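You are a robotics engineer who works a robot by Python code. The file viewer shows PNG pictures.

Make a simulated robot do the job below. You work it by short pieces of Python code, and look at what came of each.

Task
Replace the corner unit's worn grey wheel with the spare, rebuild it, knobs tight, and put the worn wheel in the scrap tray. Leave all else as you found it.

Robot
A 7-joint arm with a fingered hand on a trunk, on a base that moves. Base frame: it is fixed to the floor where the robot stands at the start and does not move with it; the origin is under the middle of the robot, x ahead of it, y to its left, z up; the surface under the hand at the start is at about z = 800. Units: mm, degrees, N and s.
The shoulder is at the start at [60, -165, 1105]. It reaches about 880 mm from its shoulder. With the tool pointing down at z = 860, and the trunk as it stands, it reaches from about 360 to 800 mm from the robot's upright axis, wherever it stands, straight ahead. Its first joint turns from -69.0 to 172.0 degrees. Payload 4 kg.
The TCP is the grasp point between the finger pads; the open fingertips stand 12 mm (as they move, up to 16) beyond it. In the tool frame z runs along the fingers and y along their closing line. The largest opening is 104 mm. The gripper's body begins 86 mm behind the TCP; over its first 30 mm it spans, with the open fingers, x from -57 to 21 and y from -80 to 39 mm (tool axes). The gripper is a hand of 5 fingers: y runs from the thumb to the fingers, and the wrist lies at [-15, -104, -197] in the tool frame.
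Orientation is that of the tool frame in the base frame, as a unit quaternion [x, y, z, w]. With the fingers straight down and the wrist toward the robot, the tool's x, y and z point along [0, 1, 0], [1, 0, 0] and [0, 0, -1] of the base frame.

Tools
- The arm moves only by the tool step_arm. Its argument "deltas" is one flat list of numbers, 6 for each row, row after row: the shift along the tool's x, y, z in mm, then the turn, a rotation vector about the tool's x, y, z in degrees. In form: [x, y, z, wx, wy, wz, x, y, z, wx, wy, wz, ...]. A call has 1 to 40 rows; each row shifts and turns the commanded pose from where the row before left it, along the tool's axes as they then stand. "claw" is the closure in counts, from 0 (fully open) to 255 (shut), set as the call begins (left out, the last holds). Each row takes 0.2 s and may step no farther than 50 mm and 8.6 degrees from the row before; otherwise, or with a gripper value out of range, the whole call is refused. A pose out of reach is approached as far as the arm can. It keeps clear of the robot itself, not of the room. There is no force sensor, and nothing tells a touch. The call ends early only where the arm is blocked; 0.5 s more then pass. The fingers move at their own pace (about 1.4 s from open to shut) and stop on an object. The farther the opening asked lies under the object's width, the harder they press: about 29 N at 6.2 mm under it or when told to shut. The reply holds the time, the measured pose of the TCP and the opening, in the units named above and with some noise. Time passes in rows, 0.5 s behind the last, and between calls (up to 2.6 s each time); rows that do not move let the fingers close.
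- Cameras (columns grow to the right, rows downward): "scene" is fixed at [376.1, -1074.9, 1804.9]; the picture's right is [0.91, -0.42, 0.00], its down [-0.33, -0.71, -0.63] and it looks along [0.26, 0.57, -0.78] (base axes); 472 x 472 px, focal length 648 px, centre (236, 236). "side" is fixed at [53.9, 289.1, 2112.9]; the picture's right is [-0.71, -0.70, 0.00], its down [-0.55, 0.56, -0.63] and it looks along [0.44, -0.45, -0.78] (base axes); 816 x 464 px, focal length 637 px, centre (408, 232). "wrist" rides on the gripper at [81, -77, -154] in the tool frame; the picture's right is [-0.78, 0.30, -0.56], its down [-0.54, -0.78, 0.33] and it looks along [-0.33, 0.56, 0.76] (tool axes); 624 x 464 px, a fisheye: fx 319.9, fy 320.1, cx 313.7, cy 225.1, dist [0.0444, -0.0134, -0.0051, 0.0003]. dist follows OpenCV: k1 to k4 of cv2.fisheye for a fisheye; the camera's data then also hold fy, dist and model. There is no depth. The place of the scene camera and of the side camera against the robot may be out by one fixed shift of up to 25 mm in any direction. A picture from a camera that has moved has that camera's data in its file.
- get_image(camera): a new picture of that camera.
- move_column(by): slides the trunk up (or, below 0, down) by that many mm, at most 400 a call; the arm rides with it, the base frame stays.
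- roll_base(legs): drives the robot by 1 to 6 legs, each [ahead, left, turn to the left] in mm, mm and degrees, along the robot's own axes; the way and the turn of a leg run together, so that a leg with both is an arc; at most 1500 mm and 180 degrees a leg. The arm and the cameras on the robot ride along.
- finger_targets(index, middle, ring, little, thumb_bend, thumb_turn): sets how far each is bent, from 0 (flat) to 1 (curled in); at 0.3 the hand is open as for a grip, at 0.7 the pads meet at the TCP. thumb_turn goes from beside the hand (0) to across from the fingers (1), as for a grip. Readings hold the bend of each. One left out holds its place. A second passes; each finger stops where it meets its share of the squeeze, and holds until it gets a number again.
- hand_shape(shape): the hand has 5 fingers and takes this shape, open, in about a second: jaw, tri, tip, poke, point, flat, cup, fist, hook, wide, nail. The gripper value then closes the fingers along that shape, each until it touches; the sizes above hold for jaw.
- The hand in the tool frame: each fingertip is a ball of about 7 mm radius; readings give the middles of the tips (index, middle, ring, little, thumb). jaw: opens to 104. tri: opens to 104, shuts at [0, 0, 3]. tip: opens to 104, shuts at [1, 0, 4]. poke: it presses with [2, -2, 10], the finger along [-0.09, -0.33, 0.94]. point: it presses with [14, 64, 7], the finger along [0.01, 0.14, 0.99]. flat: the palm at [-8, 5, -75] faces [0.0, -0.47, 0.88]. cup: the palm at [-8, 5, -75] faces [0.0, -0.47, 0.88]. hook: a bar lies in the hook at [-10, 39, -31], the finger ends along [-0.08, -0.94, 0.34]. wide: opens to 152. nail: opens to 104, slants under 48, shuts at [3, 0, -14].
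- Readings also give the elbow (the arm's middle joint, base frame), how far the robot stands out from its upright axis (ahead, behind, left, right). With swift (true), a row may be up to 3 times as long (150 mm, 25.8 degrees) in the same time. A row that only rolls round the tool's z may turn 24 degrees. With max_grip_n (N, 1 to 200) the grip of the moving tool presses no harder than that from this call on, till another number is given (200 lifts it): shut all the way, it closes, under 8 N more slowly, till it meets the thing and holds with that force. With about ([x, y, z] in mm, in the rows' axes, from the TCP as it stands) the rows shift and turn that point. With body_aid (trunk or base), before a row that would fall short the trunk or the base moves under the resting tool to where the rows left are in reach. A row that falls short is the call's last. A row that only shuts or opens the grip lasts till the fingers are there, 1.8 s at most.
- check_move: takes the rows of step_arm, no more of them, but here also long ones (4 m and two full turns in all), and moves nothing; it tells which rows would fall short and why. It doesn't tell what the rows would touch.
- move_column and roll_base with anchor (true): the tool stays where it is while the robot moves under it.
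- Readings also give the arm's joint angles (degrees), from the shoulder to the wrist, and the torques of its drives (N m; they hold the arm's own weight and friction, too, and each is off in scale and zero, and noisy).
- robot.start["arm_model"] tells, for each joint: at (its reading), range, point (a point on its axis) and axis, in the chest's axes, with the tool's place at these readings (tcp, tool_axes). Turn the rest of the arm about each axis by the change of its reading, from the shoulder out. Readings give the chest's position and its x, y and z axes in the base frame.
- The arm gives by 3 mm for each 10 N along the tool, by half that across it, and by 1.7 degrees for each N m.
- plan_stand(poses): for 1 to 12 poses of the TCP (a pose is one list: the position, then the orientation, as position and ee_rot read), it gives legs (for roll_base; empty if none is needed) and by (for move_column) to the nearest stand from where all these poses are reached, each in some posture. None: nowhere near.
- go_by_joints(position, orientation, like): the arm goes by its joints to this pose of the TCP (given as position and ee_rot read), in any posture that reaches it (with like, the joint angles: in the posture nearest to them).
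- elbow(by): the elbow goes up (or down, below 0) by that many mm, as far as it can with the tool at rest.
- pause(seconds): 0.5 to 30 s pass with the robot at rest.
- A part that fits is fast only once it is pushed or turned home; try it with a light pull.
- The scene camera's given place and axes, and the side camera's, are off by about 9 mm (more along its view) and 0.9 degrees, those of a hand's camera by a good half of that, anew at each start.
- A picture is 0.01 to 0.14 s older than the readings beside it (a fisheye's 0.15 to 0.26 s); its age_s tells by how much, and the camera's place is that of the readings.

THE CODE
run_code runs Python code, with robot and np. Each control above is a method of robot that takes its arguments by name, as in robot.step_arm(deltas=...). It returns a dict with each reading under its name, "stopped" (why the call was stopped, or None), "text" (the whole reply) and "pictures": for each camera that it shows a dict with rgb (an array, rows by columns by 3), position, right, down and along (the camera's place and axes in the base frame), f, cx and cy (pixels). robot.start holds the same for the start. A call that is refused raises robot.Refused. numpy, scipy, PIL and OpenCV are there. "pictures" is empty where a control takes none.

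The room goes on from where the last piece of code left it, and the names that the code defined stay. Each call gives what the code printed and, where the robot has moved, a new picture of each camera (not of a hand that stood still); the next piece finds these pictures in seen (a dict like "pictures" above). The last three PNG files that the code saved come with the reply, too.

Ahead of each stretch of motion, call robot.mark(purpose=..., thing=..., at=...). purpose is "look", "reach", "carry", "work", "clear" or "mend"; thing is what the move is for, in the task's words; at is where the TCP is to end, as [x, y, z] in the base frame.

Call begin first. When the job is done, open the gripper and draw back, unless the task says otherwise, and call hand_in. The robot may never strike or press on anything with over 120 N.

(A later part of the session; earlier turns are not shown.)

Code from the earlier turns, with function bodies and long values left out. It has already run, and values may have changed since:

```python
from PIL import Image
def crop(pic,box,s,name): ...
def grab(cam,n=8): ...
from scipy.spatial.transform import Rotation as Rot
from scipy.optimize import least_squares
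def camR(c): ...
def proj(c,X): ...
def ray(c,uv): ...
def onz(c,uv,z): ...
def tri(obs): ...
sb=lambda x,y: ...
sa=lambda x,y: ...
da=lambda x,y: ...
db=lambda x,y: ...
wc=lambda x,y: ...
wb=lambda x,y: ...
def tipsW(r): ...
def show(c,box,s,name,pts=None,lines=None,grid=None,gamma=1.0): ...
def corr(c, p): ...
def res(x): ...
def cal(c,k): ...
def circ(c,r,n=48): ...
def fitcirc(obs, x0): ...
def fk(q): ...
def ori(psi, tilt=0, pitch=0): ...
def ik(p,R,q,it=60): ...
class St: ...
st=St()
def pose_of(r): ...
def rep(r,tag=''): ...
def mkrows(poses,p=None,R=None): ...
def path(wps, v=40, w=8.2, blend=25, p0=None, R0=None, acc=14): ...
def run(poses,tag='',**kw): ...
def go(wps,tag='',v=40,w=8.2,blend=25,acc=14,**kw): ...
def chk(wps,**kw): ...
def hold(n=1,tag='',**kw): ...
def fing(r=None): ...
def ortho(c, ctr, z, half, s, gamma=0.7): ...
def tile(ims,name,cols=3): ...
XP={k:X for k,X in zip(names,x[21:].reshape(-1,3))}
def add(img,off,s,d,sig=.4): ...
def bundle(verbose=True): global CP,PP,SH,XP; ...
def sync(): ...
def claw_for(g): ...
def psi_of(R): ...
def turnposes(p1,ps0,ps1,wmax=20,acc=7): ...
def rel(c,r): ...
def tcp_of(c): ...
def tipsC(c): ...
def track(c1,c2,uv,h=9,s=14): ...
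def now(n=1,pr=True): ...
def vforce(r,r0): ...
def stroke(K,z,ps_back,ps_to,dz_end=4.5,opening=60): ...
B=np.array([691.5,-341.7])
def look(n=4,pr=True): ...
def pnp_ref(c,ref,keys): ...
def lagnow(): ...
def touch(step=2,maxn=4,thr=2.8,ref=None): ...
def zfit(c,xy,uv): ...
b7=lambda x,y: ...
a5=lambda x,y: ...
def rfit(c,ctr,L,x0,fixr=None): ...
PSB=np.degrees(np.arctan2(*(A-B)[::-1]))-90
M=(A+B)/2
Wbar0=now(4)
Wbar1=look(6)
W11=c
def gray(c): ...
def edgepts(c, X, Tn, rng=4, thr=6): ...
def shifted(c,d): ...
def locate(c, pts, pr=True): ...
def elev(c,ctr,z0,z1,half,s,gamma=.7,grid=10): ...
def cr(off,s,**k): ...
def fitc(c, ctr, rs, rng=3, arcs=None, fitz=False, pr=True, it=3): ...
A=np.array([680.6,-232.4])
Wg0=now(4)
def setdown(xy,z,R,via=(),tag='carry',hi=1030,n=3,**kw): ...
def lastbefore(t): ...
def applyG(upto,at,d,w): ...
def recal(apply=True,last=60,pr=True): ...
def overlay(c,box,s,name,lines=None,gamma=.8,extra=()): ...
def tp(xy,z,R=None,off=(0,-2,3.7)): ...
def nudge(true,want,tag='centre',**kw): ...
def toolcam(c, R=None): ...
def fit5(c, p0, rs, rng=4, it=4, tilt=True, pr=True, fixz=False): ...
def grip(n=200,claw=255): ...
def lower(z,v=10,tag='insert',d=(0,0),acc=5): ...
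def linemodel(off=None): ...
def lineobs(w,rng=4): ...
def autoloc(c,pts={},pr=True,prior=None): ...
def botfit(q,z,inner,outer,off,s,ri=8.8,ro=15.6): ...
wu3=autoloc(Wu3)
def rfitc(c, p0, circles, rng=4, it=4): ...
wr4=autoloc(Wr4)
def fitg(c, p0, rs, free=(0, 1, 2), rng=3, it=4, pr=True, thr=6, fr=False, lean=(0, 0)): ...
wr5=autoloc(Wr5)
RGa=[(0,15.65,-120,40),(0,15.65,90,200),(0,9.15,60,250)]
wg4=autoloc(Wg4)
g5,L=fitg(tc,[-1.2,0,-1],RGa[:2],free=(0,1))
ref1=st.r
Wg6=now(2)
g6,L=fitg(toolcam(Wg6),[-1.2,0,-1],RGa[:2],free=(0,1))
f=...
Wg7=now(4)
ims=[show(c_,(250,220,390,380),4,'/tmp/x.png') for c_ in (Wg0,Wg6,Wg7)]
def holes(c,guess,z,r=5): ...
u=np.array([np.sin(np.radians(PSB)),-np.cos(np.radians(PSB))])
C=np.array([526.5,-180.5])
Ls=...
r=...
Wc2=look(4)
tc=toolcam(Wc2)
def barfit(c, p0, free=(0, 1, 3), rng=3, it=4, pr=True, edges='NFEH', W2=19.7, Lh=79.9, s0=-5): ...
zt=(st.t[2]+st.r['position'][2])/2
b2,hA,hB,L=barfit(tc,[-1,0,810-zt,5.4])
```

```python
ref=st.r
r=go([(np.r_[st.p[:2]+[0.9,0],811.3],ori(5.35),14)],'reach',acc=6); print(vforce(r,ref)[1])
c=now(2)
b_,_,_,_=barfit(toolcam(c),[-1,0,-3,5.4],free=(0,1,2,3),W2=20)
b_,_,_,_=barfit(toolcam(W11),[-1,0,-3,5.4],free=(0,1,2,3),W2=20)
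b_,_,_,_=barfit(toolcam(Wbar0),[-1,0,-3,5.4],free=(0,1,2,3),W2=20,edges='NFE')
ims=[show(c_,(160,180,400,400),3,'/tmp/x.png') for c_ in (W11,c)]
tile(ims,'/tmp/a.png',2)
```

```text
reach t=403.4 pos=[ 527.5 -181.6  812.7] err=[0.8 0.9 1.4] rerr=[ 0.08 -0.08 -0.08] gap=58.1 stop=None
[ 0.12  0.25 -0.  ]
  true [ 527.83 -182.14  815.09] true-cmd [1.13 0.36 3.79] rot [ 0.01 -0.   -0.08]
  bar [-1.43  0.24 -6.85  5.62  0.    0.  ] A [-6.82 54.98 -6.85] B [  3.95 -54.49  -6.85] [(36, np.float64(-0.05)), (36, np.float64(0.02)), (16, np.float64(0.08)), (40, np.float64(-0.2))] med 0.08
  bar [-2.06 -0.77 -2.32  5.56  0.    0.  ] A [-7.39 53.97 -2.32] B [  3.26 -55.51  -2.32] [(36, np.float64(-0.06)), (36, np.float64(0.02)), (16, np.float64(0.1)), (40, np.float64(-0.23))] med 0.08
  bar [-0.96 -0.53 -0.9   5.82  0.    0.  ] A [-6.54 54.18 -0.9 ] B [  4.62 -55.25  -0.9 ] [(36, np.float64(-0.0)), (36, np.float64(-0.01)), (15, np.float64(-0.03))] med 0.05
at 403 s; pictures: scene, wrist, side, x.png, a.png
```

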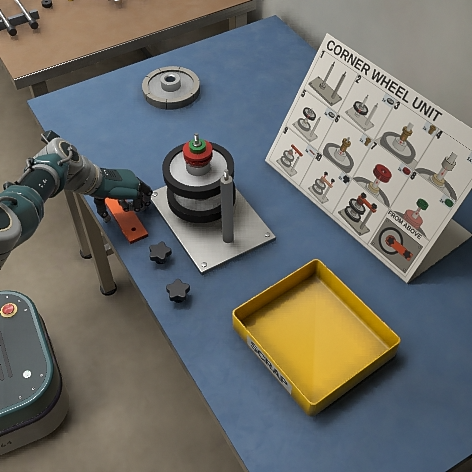

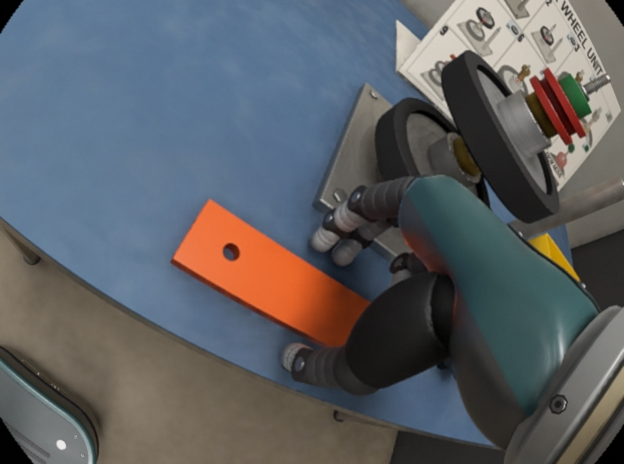

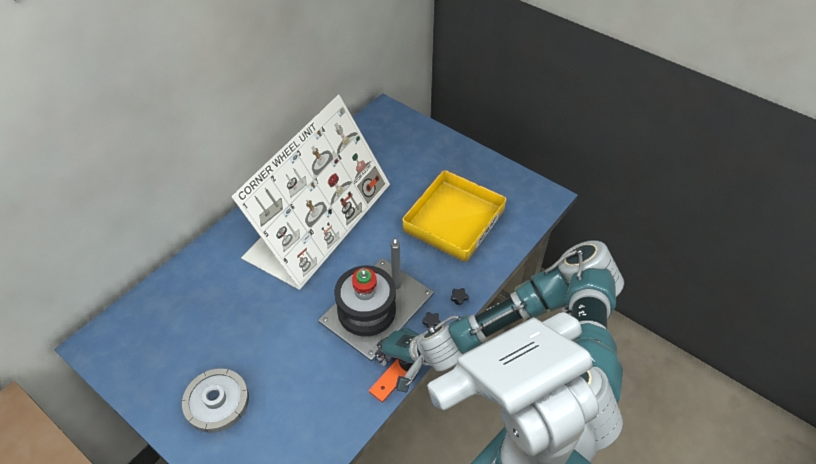

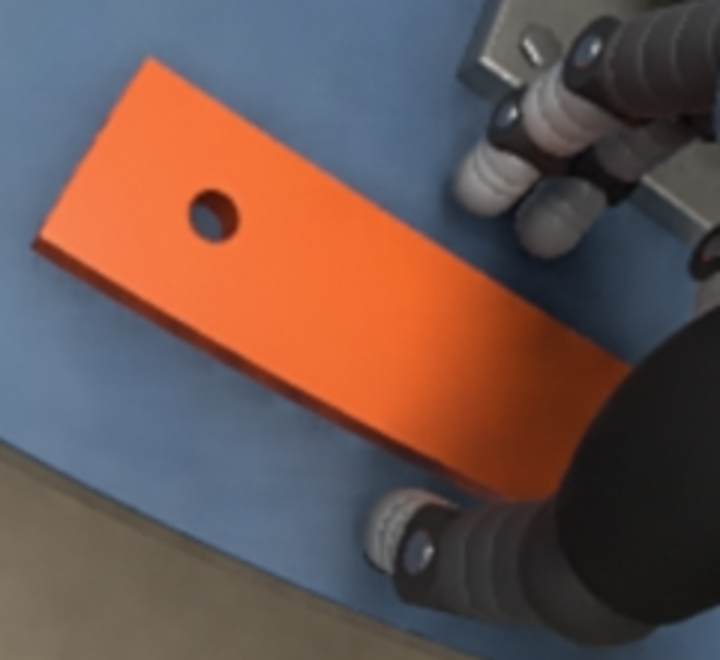

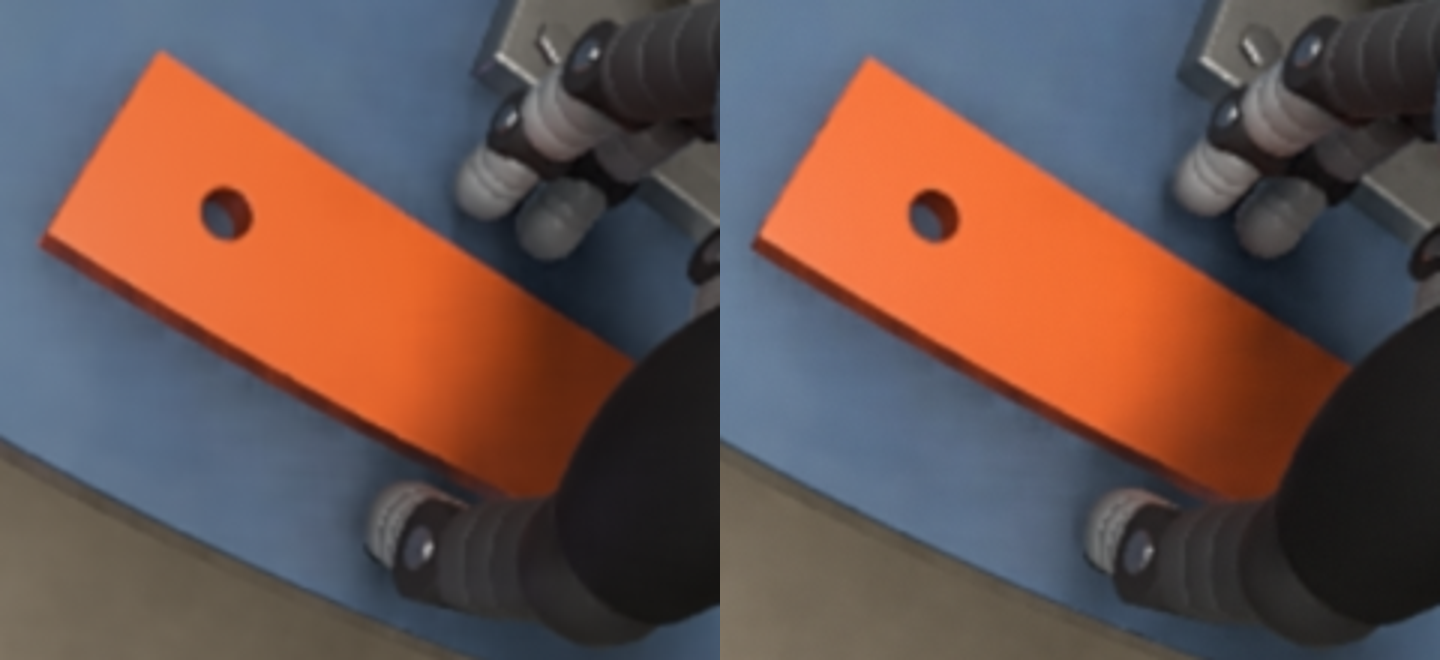

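```python
c=now(4); print(c['read'].keys())
b_,_,_,_=barfit(toolcam(c),[-1,0,-5,5.4],free=(0,1,2,3),W2=20)
b_,_,_,_=barfit(toolcam(Wc2),[0,0,-34,5.4],free=(0,1,2,3),W2=20)
b_,_,_,_=barfit(toolcam(Wbar1),[-1,0,-2,5.4],free=(0,1,2,3),W2=20)
b_,_,_,_=barfit(toolcam(Wbar1),[-1,0,-2,5.4],free=(0,1,2,3,4,5),W2=20)
```

```text
true [ 527.83 -182.14  815.09] true-cmd [1.13 0.36 3.79] rot [ 0.01 -0.   -0.08]
dict_keys(['stopped', 'taken'])
  bar [-1.43  0.24 -6.85  5.62  0.    0.  ] A [-6.82 54.98 -6.85] B [  3.96 -54.49  -6.85] [(36, np.float64(-0.05)), (36, np.float64(0.02)), (16, np.float64(0.07)), (40, np.float64(-0.21))] med 0.08
  bar [  0.1    0.1  -32.78   5.62   0.     0.  ] A [ -5.28  54.84 -32.78] B [  5.49 -54.63 -32.78] [(36, np.float64(-0.05)), (36, np.float64(0.01)), (16, np.float64(0.01)), (40, np.float64(-0.16))] med 0.08
  bar [-0.9  -0.87 -1.52  5.81  0.    0.  ] A [-6.46 53.85 -1.52] B [  4.67 -55.59  -1.52] [(36, np.float64(-0.05)), (36, np.float64(0.03)), (15, np.float64(0.14)), (40, np.float64(-0.24))] med 0.07
  bar [-1.31 -0.81 -0.59  5.79 -0.03 -0.86] A [-6.86 53.91 -0.61] B [  4.24 -55.53  -0.56] [(36, np.float64(-0.02)), (36, np.float64(-0.01)), (15, np.float64(-0.01)), (40, np.float64(-0.16))] med 0.06
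at 403 s; pictures: none, as the robot has not moved
```

```python
c=look(3)
b_,_,_,_=barfit(toolcam(c),[-1,0,-4,5.4],free=(0,1,2,3),W2=20)
if b_[2]>-3.6:
    r=grip(18); Wc3=now(3)
    b3,_,_,L=barfit(toolcam(Wc3),[-1,0,-2,5.4],free=(0,1,2,3),W2=20)
    show(toolcam(Wc3),(160,180,400,400),4,'/tmp/a.png',lines=L)
```

```text
look read-cmd [0.7 0.6 1. ] cam-cmd [1.07 0.07 3.31] rot [ 0.02 -0.02 -0.08]
  bar [-1.97  0.24 -3.99  5.68  0.    0.  ] A [-7.41 54.97 -3.99] B [  3.47 -54.49  -3.99] [(36, np.float64(-0.08)), (36, np.float64(-0.0)), (16, np.float64(0.17)), (40, np.float64(-0.15))] med 0.08
at 404 s; pictures: scene, wrist, side
```

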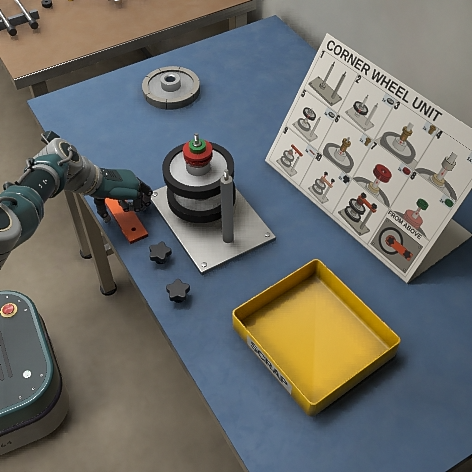

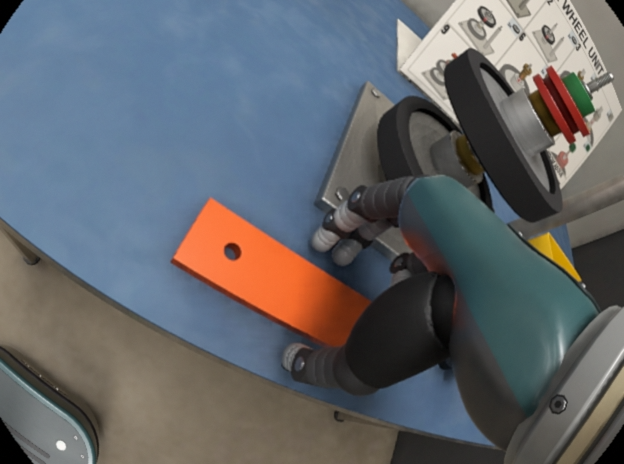

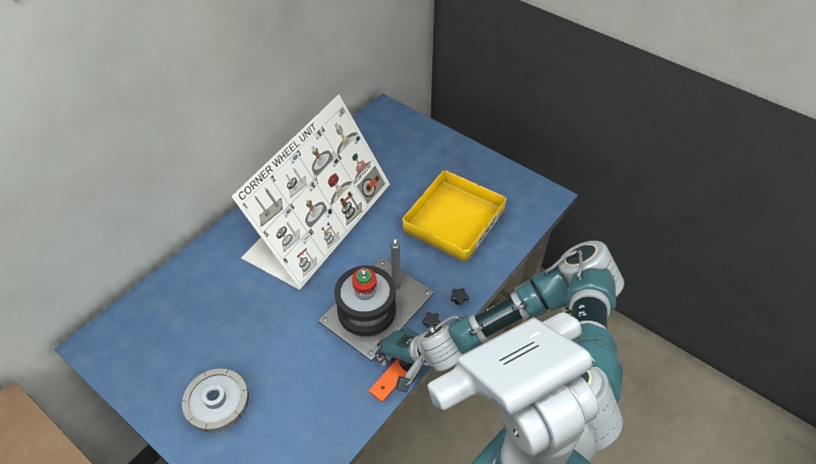

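```python
r=run([(st.p+[-.4,0,-1.8],st.R)],'sink')
r=grip(18); Wc3=now(3)
b3,_,_,L=barfit(toolcam(Wc3),[-1,0,-2,5.4],free=(0,1,2,3),W2=20)
show(toolcam(Wc3),(160,180,400,400),4,'/tmp/a.png',lines=L)
```

```text
sink t=404.3 pos=[ 528.3 -182.7  812.1] err=[ 2.  -0.2  2.6] rerr=[ 0.17 -0.15 -0.08] gap=58.1 stop=None
grip t=405.2 pos=[ 528.1 -182.8  811.9] err=[ 1.8 -0.3  2.4] rerr=[ 0.17 -0.15 -0.08] gap=36.7 stop=None
grip t=406.2 pos=[ 528.2 -183.2  812. ] err=[ 1.9 -0.7  2.5] rerr=[ 0.17 -0.15 -0.08] gap=31.6 stop=None
 bend [0.58, 0.58, 0.99, 1.0, 0.55, 1.0] tips [[9.2, 22.5, 4.3], [-8.7, 22.6, 4.2], [-25.0, -7.1, -61.1], [-35.5, -8.2, -66.3], [-0.3, -27.3, 2.9]] tq [9.99, 5.05, 5.59, 2.83, -0.58, 0.22, -0.14] q [55.6, 61.0, -97.3, 115.5, 15.3, -51.5, 80.5]
  true [ 527.45 -181.91  814.13] true-cmd [1.15 0.59 4.63] rot [ 0.11 -0.05 -0.16]
  bar [-1.34  0.19 -2.24  5.91  0.    0.  ] A [-7.   54.89 -2.24] B [  4.33 -54.52  -2.24] [(36, np.float64(-0.08)), (36, np.float64(0.07)), (16, np.float64(0.24)), (40, np.float64(-0.17))] med 0.1
at 406 s; pictures: scene, wrist, side, a.png
```

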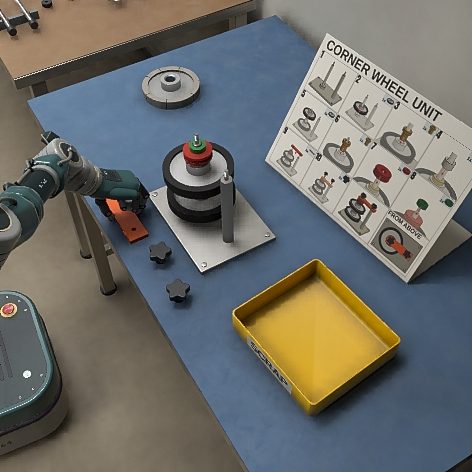

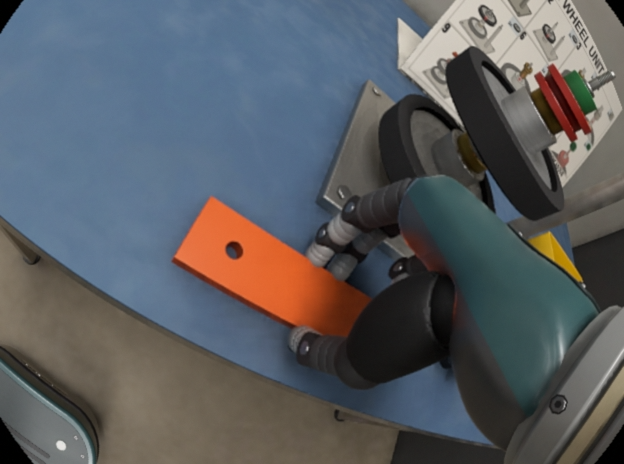

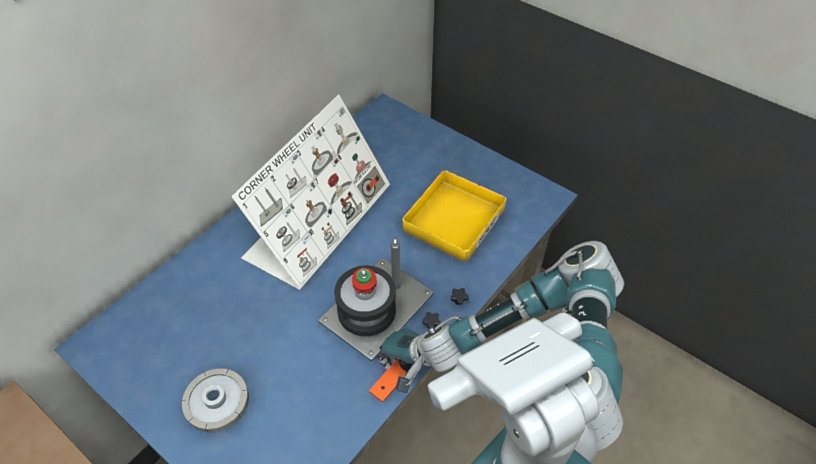

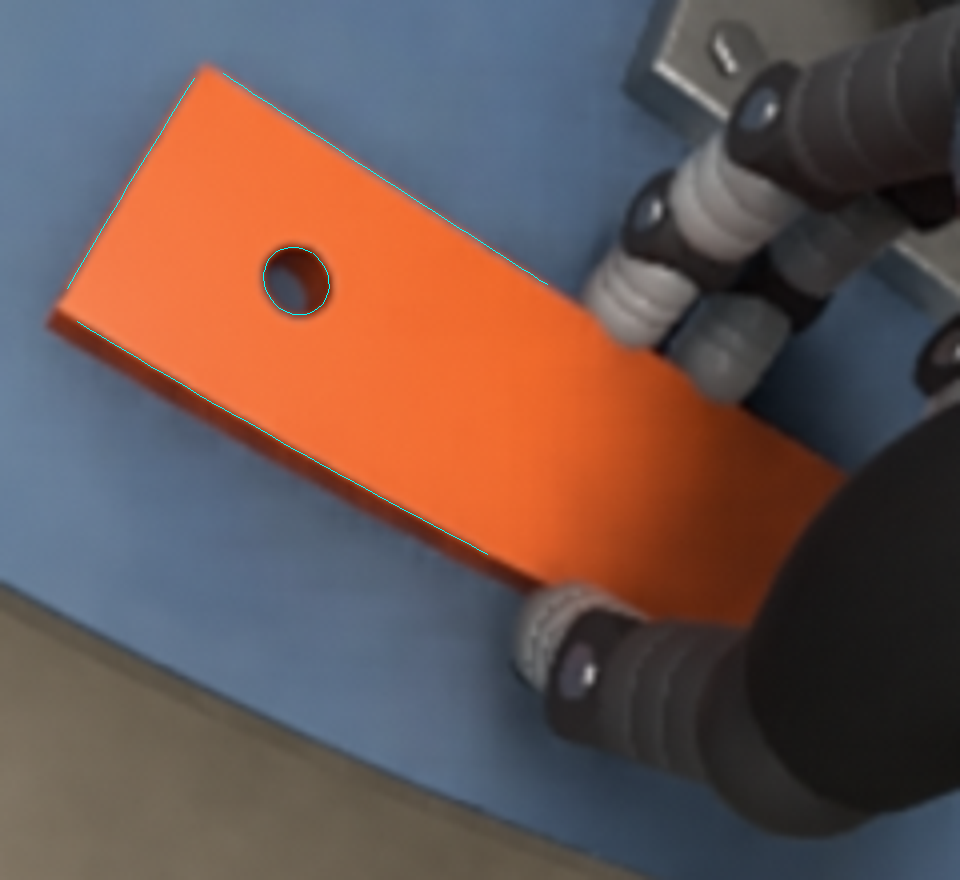

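```python
robot.mark(purpose='carry',thing='orange bar',at=[687,-287,993])
r=go([(np.r_[st.p[:2],830],st.R,10),(np.r_[st.p[:2],945],st.R,30),(np.array([595,-228,1036]),ori(5.35)),(np.array([686.9,-287,1038]),ori(5.35),32),(np.array([686.9,-287,1018]),ori(5.35),10)],'carry',blend=20)
fing()
Wc4=look(6); wc4=autoloc(Wc4); tc=toolcam(Wc4)
b4,hA,hB,L=barfit(tc,[-1,0,-2,5.8],free=(0,1,2,3),W2=20)
b4f,_,_,_=barfit(tc,b4,free=(0,1,2,3,4,5),W2=20)
print('holes',wc4['tcp']+hA,wc4['tcp']+hB)
wb0=autoloc(Wbar0); b0,hA0,hB0,_=barfit(toolcam(Wbar0),[-1,0,-1,5.8],free=(0,1,2,3),W2=20,edges='NFE'); print('was',wb0['tcp']+hA0,wb0['tcp']+hB0)
wb1=autoloc(Wbar1); b1,hA1,hB1,_=barfit(toolcam(Wbar1),[-1,0,-1,5.8],free=(0,1,2,3),W2=20); print('hover was',wb1['tcp']+hA1,wb1['tcp']+hB1)
ims=[show(c_,(160,180,400,400),3.5,'/tmp/x.png') for c_ in (Wbar1,Wc4)]
tile(ims,'/tmp/a.png',2)
```

```text
carry t=409.9 pos=[ 687.9 -285.7 1020.1] err=[1.  1.3 2.1] rerr=[ 0.08 -0.08 -0.08] gap=31.1 stop=None
 bend [0.58, 0.58, 1.0, 1.0, 0.56, 1.0] tips [[9.2, 22.5, 4.3], [-9.1, 21.8, 4.1], [-24.4, -3.6, -65.0], [-36.6, -5.6, -70.2], [1.5, -27.1, 2.8]] tq [15.53, 2.46, 8.93, 0.86, -0.43, 0.79, -0.03] q [80.3, 63.1, -84.5, 95.2, 65.7, -54.8, 33.6]
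  look read-cmd [1.1 1.3 2.2] cam-cmd [1.46 1.95 2.77] rot [ 0.15 -0.11 -0.12]
  autoloc shift [-2.25  0.06  0.55] tcp [ 686.11 -284.98 1021.32] sd [0.11 0.16 0.36] [(0, 20), (1, 0), (2, 10), (3, 35), (4, 22)] med 0.22
  bar [-0.98  0.18 -3.75  6.31  0.    0.  ] A [-7.03 54.85 -3.75] B [  5.06 -54.48  -3.75] [(36, np.float64(-0.08)), (36, np.float64(0.04)), (14, np.float64(0.07)), (40, np.float64(-0.21))] med 0.09
  bar [-1.74  0.23 -1.95  5.97 -0.82 -1.02] A [-7.46 54.93 -2.74] B [  3.98 -54.46  -1.16] [(36, np.float64(-0.05)), (36, np.float64(-0.01)), (13, np.float64(0.0)), (40, np.float64(-0.21))] med 0.06
holes [ 679.08 -230.13 1017.56] [ 691.17 -339.47 1017.56]
  autoloc shift [-0.97  1.2  -0.26] tcp [ 685.72 -285.75  993.34] sd [0.1  0.15 0.32] [(0, 17), (1, 0), (2, 9), (3, 36), (4, 21)] med 0.2
  bar [-0.96 -0.53 -0.9   5.82  0.    0.  ] A [-6.54 54.18 -0.9 ] B [  4.62 -55.25  -0.9 ] [(36, np.float64(-0.0)), (36, np.float64(-0.01)), (15, np.float64(-0.03))] med 0.05
was [ 679.18 -231.57  992.44] [ 690.34 -341.    992.44]
  autoloc shift [-1.12 -0.32  0.59] tcp [ 686.32 -285.51 1022.12] sd [0.11 0.15 0.34] [(0, 21), (1, 1), (2, 11), (3, 36), (4, 22)] med 0.2
  bar [-0.9  -0.87 -1.52  5.81  0.    0.  ] A [-6.46 53.85 -1.52] B [  4.67 -55.59  -1.52] [(36, np.float64(-0.05)), (36, np.float64(0.03)), (15, np.float64(0.14)), (40, np.float64(-0.24))] med 0.07
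hover was [ 679.85 -231.66 1020.6 ] [ 690.98 -341.1  1020.6 ]
at 410 s; pictures: scene, wrist, side, x.png, a.png
```

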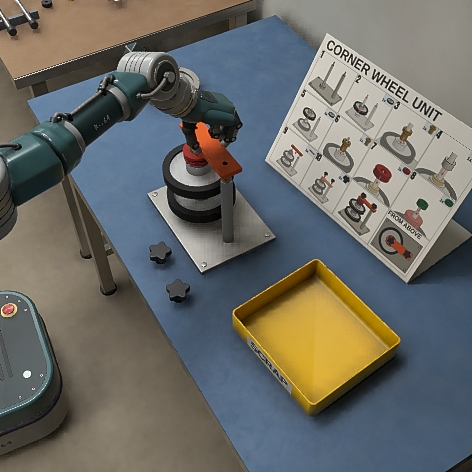

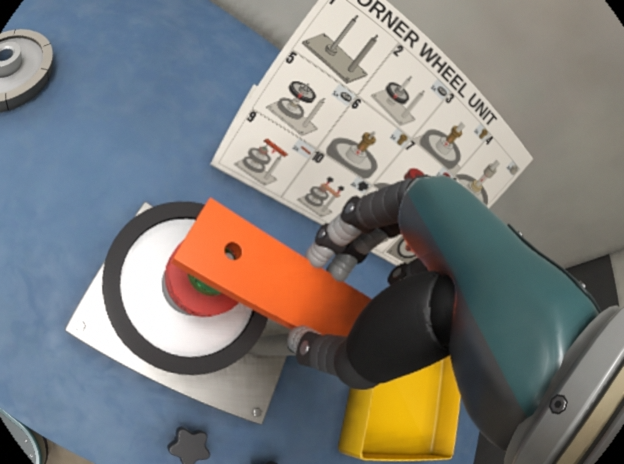

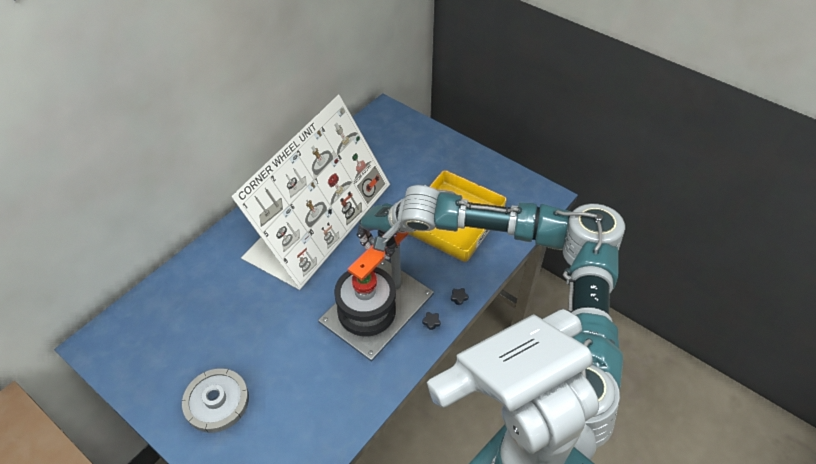

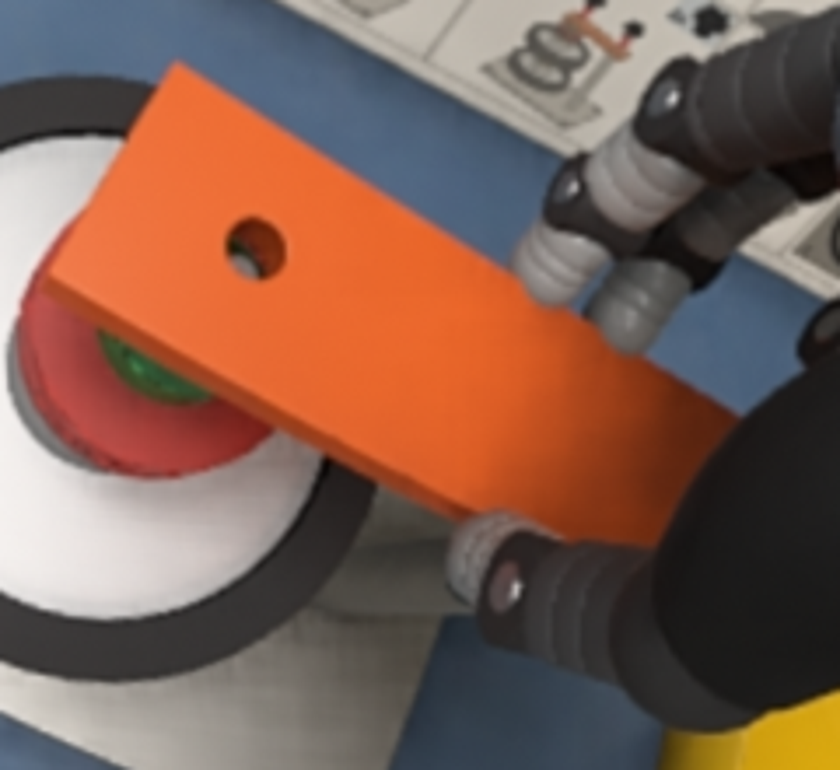

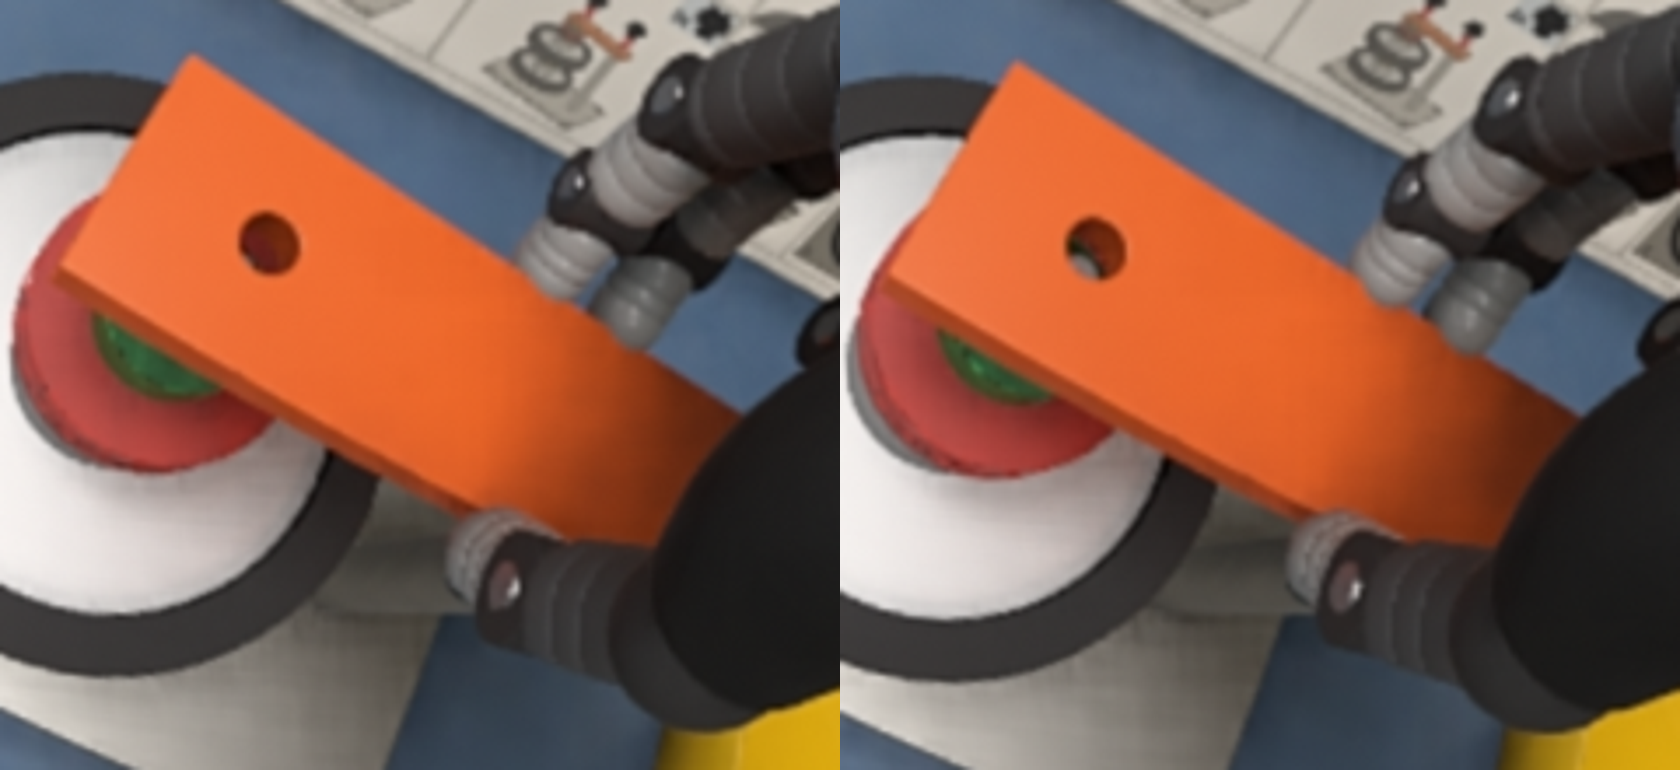

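```python
b0f,hA0,hB0,_=barfit(toolcam(Wbar0),b0,free=(0,1,2,3,4,5),W2=20,edges='NFE'); print('was',wb0['tcp']+hA0,wb0['tcp']+hB0)
b0g,hA0,hB0,_=barfit(toolcam(Wbar0),np.r_[b0[:4],0,-0.9],free=(0,1,2,3),W2=20,edges='NFE'); print('was',wb0['tcp']+hA0,wb0['tcp']+hB0)
b4g,hA4,hB4,_=barfit(tc,np.r_[b4f[:5],-0.9],free=(0,1,2,3,4),W2=20); print('now',wc4['tcp']+hA4,wc4['tcp']+hB4)
H0=wb0['tcp']+hA0
i0=show(wb0,(220,225,265,270),16,'/tmp/x.png',lines=[circ(H0,4.65),circ([*H0[:2],1003.5],4),circ(H0,4)])
i1=show(wc4,(212,230,257,275),16,'/tmp/x.png',lines=[circ(wc4['tcp']+hA4,4.65),circ([*H0[:2],1003.5],4),circ([*H0[:2],1003.5],3)])
tile([i0,i1],'/tmp/a.png',2)
Sx=grab('scene',10)
show(Sx,(170,115,260,200),10,'/tmp/b.png')
```

```text
bar [-5.57 -0.65  9.81  5.92  0.3  -7.96] A [-11.25  54.06  10.1 ] B [  0.1  -55.35   9.52] [(36, np.float64(-0.01)), (36, np.float64(0.0)), (15, np.float64(0.04))] med 0.04
was [ 674.47 -231.7  1003.44] [ 685.82 -341.11 1002.86]
  bar [-1.43 -0.55  0.2   5.82  0.   -0.9 ] A [-7.   54.17  0.2 ] B [  4.15 -55.27   0.2 ] [(36, np.float64(-0.01)), (36, np.float64(-0.0)), (15, np.float64(-0.02))] med 0.05
was [ 678.72 -231.58  993.54] [ 689.87 -341.02  993.54]
  bar [-1.67  0.22 -2.11  5.98 -0.79 -0.9 ] A [-7.4  54.92 -2.87] B [  4.06 -54.47  -1.35] [(36, np.float64(-0.05)), (36, np.float64(-0.01)), (13, np.float64(0.01)), (40, np.float64(-0.22))] med 0.06
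now [ 678.71 -230.07 1018.45] [ 690.17 -339.46 1019.96]
at 410 s; pictures: x.png, a.png, b.png
```

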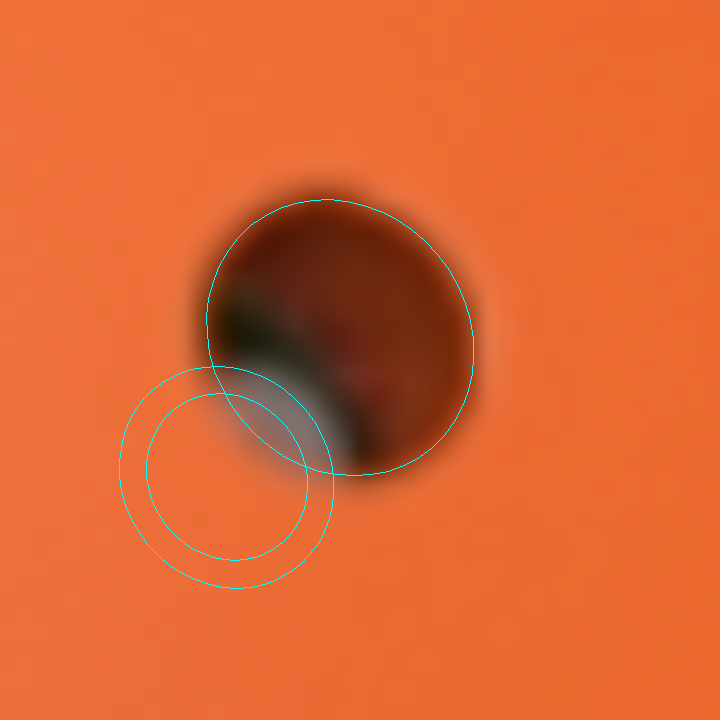

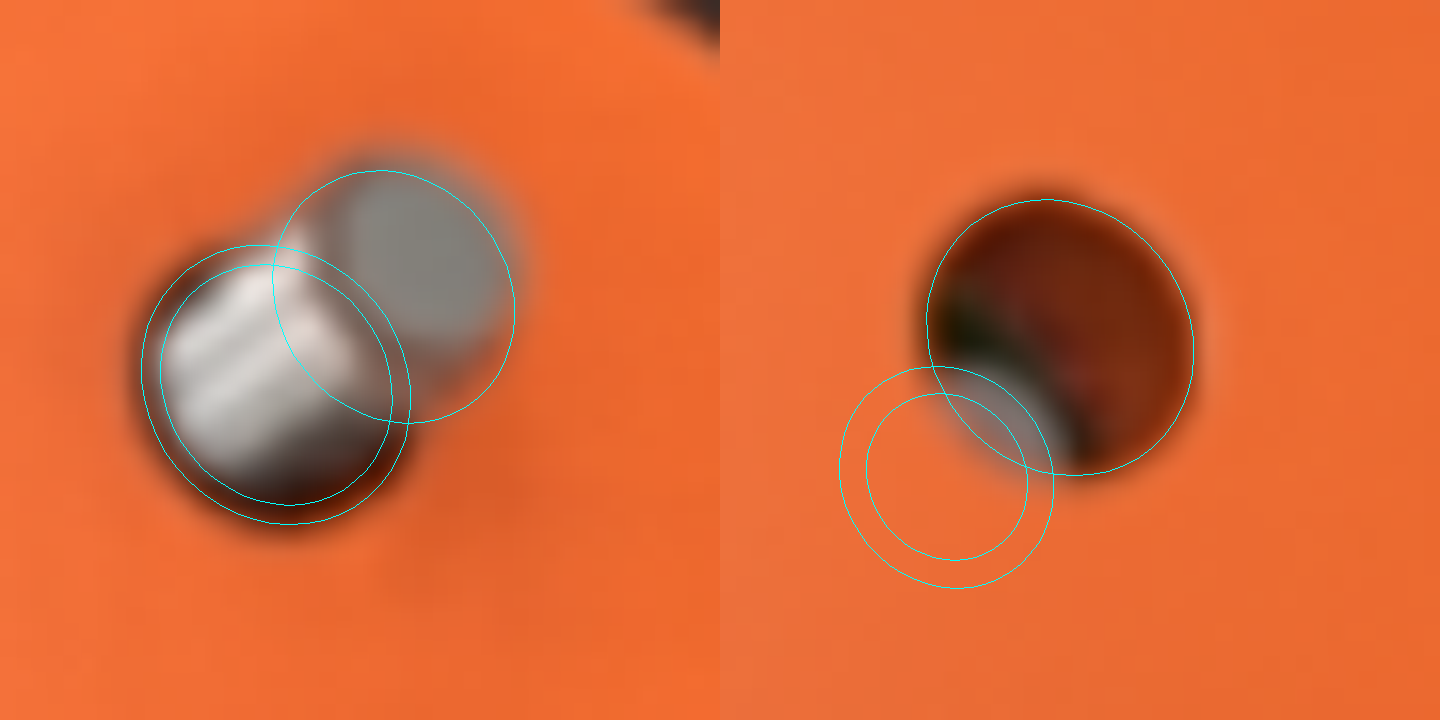

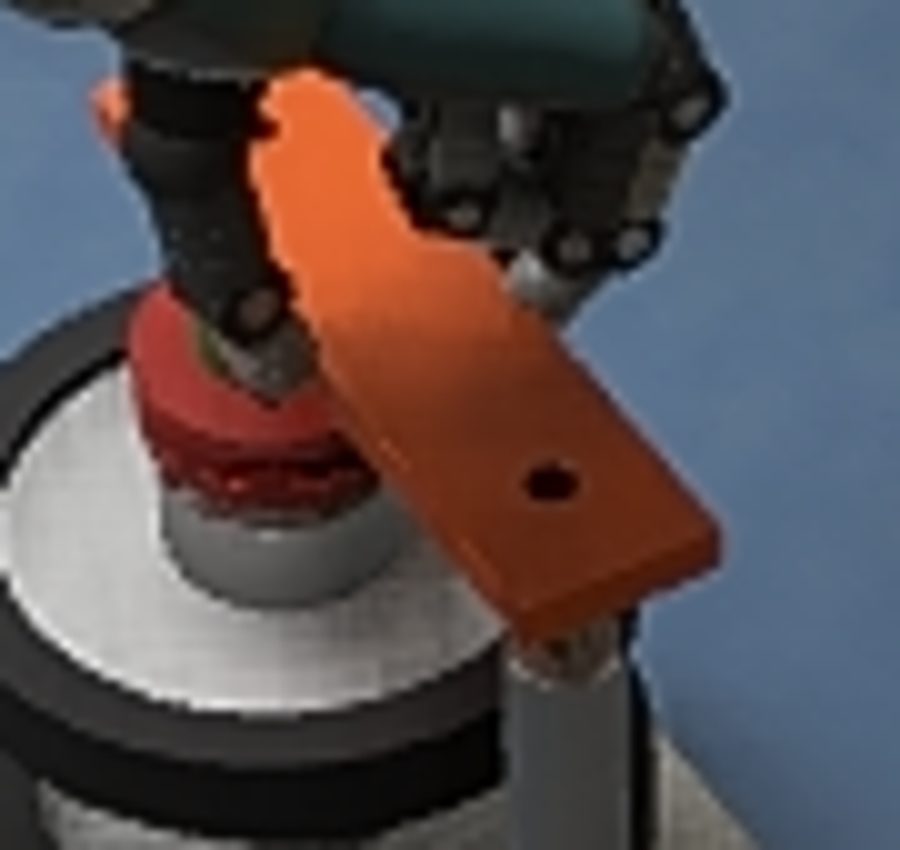

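```python
HA0=wb0['tcp']+hA0; HB0=wb0['tcp']+hB0
def barnow(n=5):
    c=look(n); w=autoloc(c); b,hA,hB,_=barfit(toolcam(c),b4g,free=(0,1,2,3,4),W2=20)
    a_,b_=w['tcp']+hA,w['tcp']+hB; print('  holes',a_,b_,'to go A',(HA0-a_)[:2],'B',(HB0-b_)[:2]); return c,w,a_,b_
ref0=st.r
r=run([(st.p+[-.1,-1.4,-1.5],ori(5.25)),(st.p+[-.1,-1.5,-2.5],ori(5.2))],'centre')
Wc5,wc5,a5,b5=barnow()
print(vforce(st.r,ref0)[1])
i1=show(wc5,(212,230,257,275),16,'/tmp/a.png',lines=[circ(a5,4.65),circ([*H0[:2],1003.5],4),circ([*H0[:2],1003.5],3)])
```

```text
centre t=411.1 pos=[ 688.  -286.6 1016.8] err=[1.2 1.9 1.3] rerr=[ 0.08 -0.08  0.07] gap=31.0 stop=None
  look read-cmd [1.4 1.8 1.2] cam-cmd [-0.6   1.08  4.16] rot [0.09 0.02 0.02]
  autoloc shift [-0.23  0.6  -0.01] tcp [ 685.97 -286.82 1019.65] sd [0.11 0.16 0.33] [(0, 18), (1, 0), (2, 10), (3, 36), (4, 22)] med 0.19
  bar [-1.5   0.21 -2.53  6.09 -0.57 -0.9 ] A [-7.33 54.9  -3.07] B [  4.33 -54.47  -1.99] [(36, np.float64(-0.04)), (36, np.float64(-0.01)), (15, np.float64(-0.09)), (40, np.float64(-0.19))] med 0.07
  holes [ 678.64 -231.92 1016.58] [ 690.3  -341.29 1017.66] to go A [0.08 0.33] B [-0.43  0.27]
[ 0.47 -0.11 -0.83]
at 412 s; pictures: scene, wrist, side, a.png
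```

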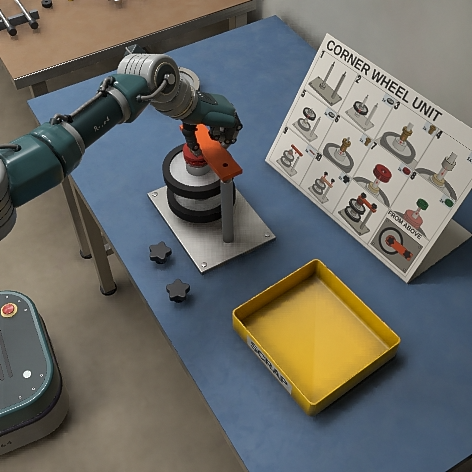

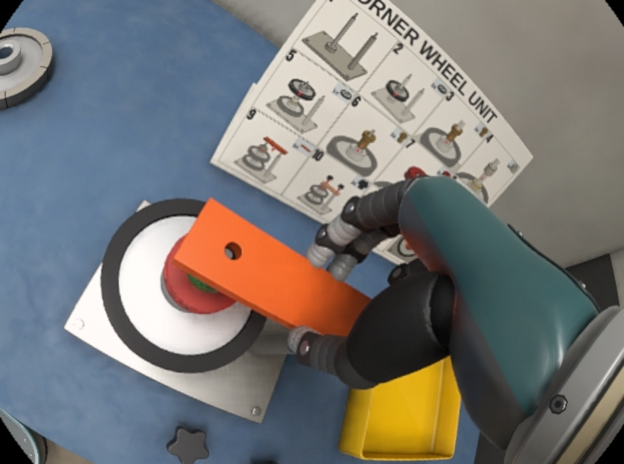

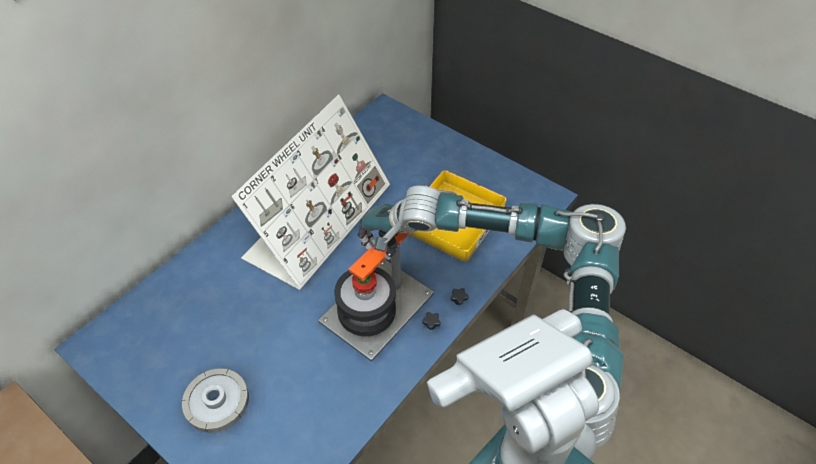

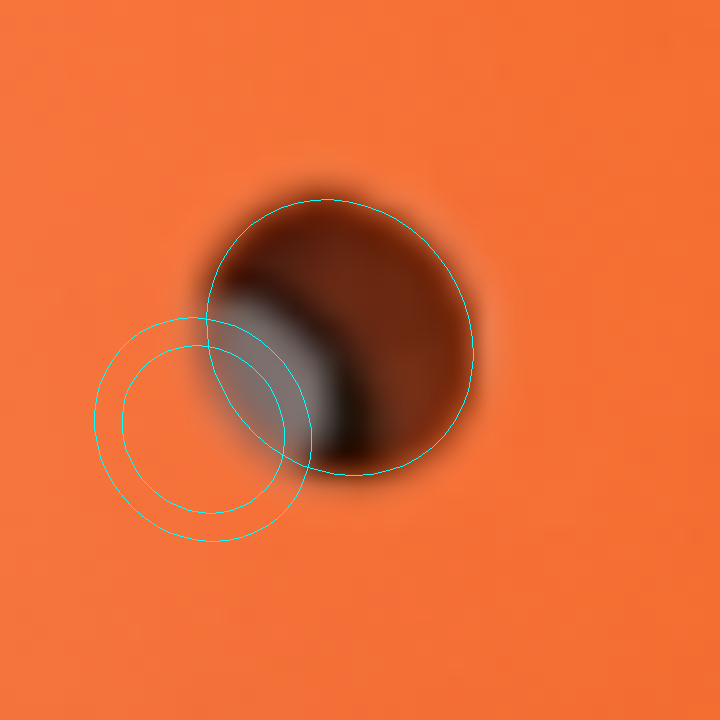

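```python
ref1=st.r
r=go([(st.p+[0,.2,-8.5],ori(5.1),2.2)],'insert',acc=4); print('  f',vforce(r,ref1)[1])
Wc6,wc6,a6,b6=barnow()
print(vforce(st.r,ref1)[1])
i1=show(wc6,(212,230,257,275),12,'/tmp/a.png',lines=[circ(a6,4.65),circ([*H0[:2],1003.5],4),circ([*H0[:2],1003.5],3)])
Sx=grab('scene',10)
show(Sx,(170,115,260,200),10,'/tmp/b.png')
```

```text
insert t=412.9 pos=[ 687.4 -288.4 1007.5] err=[ 0.6 -0.1  0.5] rerr=[ 0.17 -0.15  0.17] gap=31.0 stop=None
  f [-2.35 -0.73 -0.45]
  look read-cmd [ 0.5 -0.2  0.4] cam-cmd [ 0.02 -0.53  2.7 ] rot [ 0.07 -0.2   0.14]
  autoloc shift [-1.32  1.78  0.66] tcp [ 685.5  -287.05 1010.36] sd [0.11 0.17 0.35] [(0, 17), (1, 0), (2, 10), (3, 35), (4, 22)] med 0.24
  bar [-1.38  0.29 -2.18  6.03 -0.69 -0.9 ] A [-7.16 54.98 -2.84] B [  4.4  -54.4   -1.51] [(36, np.float64(0.0)), (36, np.float64(-0.03)), (16, np.float64(-0.14)), (33, np.float64(-0.14))] med 0.09
  holes [ 678.34 -232.07 1007.52] [ 689.9  -341.45 1008.84] to go A [0.38 0.49] B [-0.03  0.43]
[-2.53 -1.05 -0.08]
at 413 s; pictures: scene, wrist, side, a.png, b.png
```

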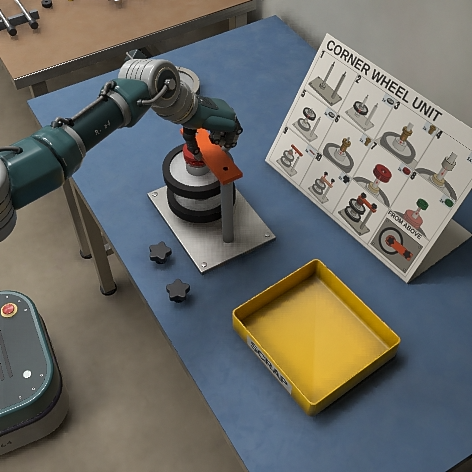

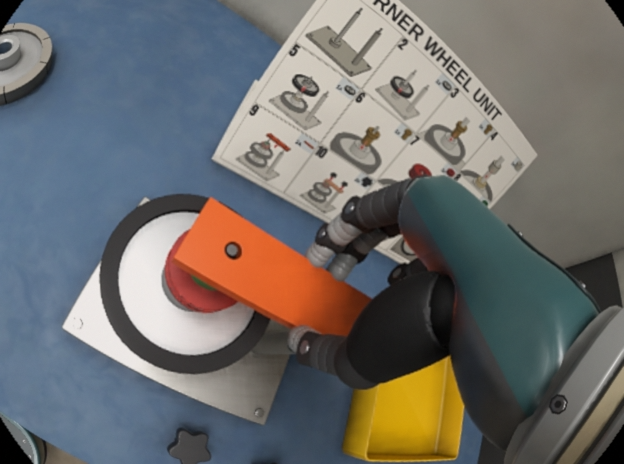

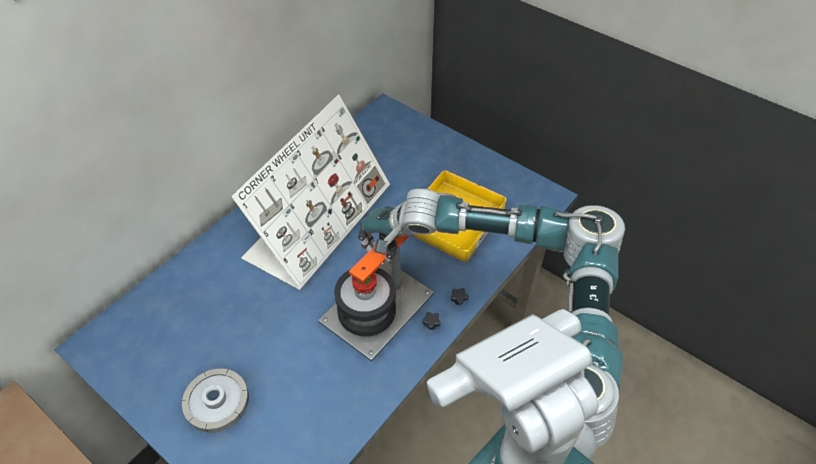

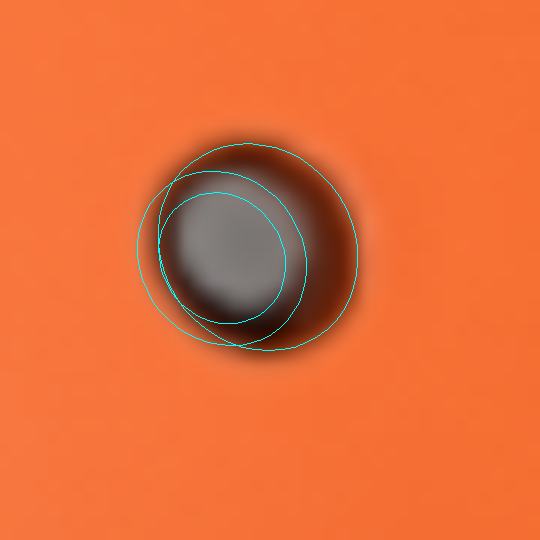

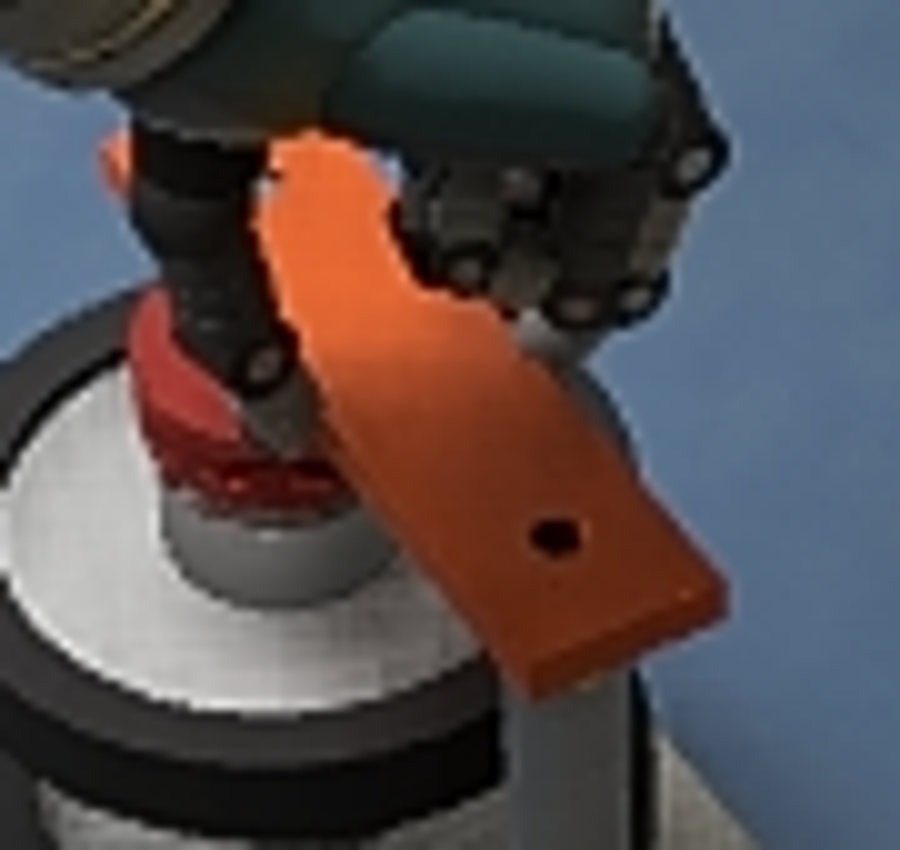

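```python
r=go([(st.p+[.2,.2,-16],st.R,4)],'insert',acc=4); print('  f',vforce(r,ref1)[1])
Wc7,wc7,a7,b7=barnow()
print(vforce(st.r,ref1)[1], HA0,HB0)
ims=[show(c_,(160,180,400,400),3.5,'/tmp/x.png') for c_ in (Wbar0,Wc7)]
tile(ims,'/tmp/a.png',2)
Sx=grab('scene',10)
show(Sx,(170,115,260,200),10,'/tmp/b.png')
```

```text
insert t=414.7 pos=[ 687.3 -288.2  993.4] err=[ 0.3 -0.1  2.4] rerr=[ 0.25 -0.07  0.17] gap=31.1 stop=None
  f [-1.69 -0.96 -0.11]
  look read-cmd [ 0.3 -0.1  2.4] cam-cmd [ 0.02 -0.38  2.86] rot [ 0.18 -0.06  0.12]
  autoloc shift [-0.68  0.45  0.92] tcp [ 686.34 -288.03  994.79] sd [0.1  0.17 0.33] [(0, 15), (1, 0), (2, 8), (3, 35), (4, 22)] med 0.19
  bar [-1.86  0.47 -1.69  5.69  0.3  -0.9 ] A [-7.31 55.2  -1.4 ] B [  3.59 -54.26  -1.97] [(36, np.float64(-0.0)), (36, np.float64(-0.0)), (15, np.float64(-0.01)), (31, np.float64(-0.33))] med 0.07
  holes [ 679.03 -232.83  993.38] [ 689.93 -342.29  992.81] to go A [-0.31  1.25] B [-0.06  1.27]
[-0.5   0.05  0.14] [ 678.72 -231.58  993.54] [ 689.87 -341.02  993.54]
at 415 s; pictures: scene, wrist, side, x.png, a.png, b.png
```

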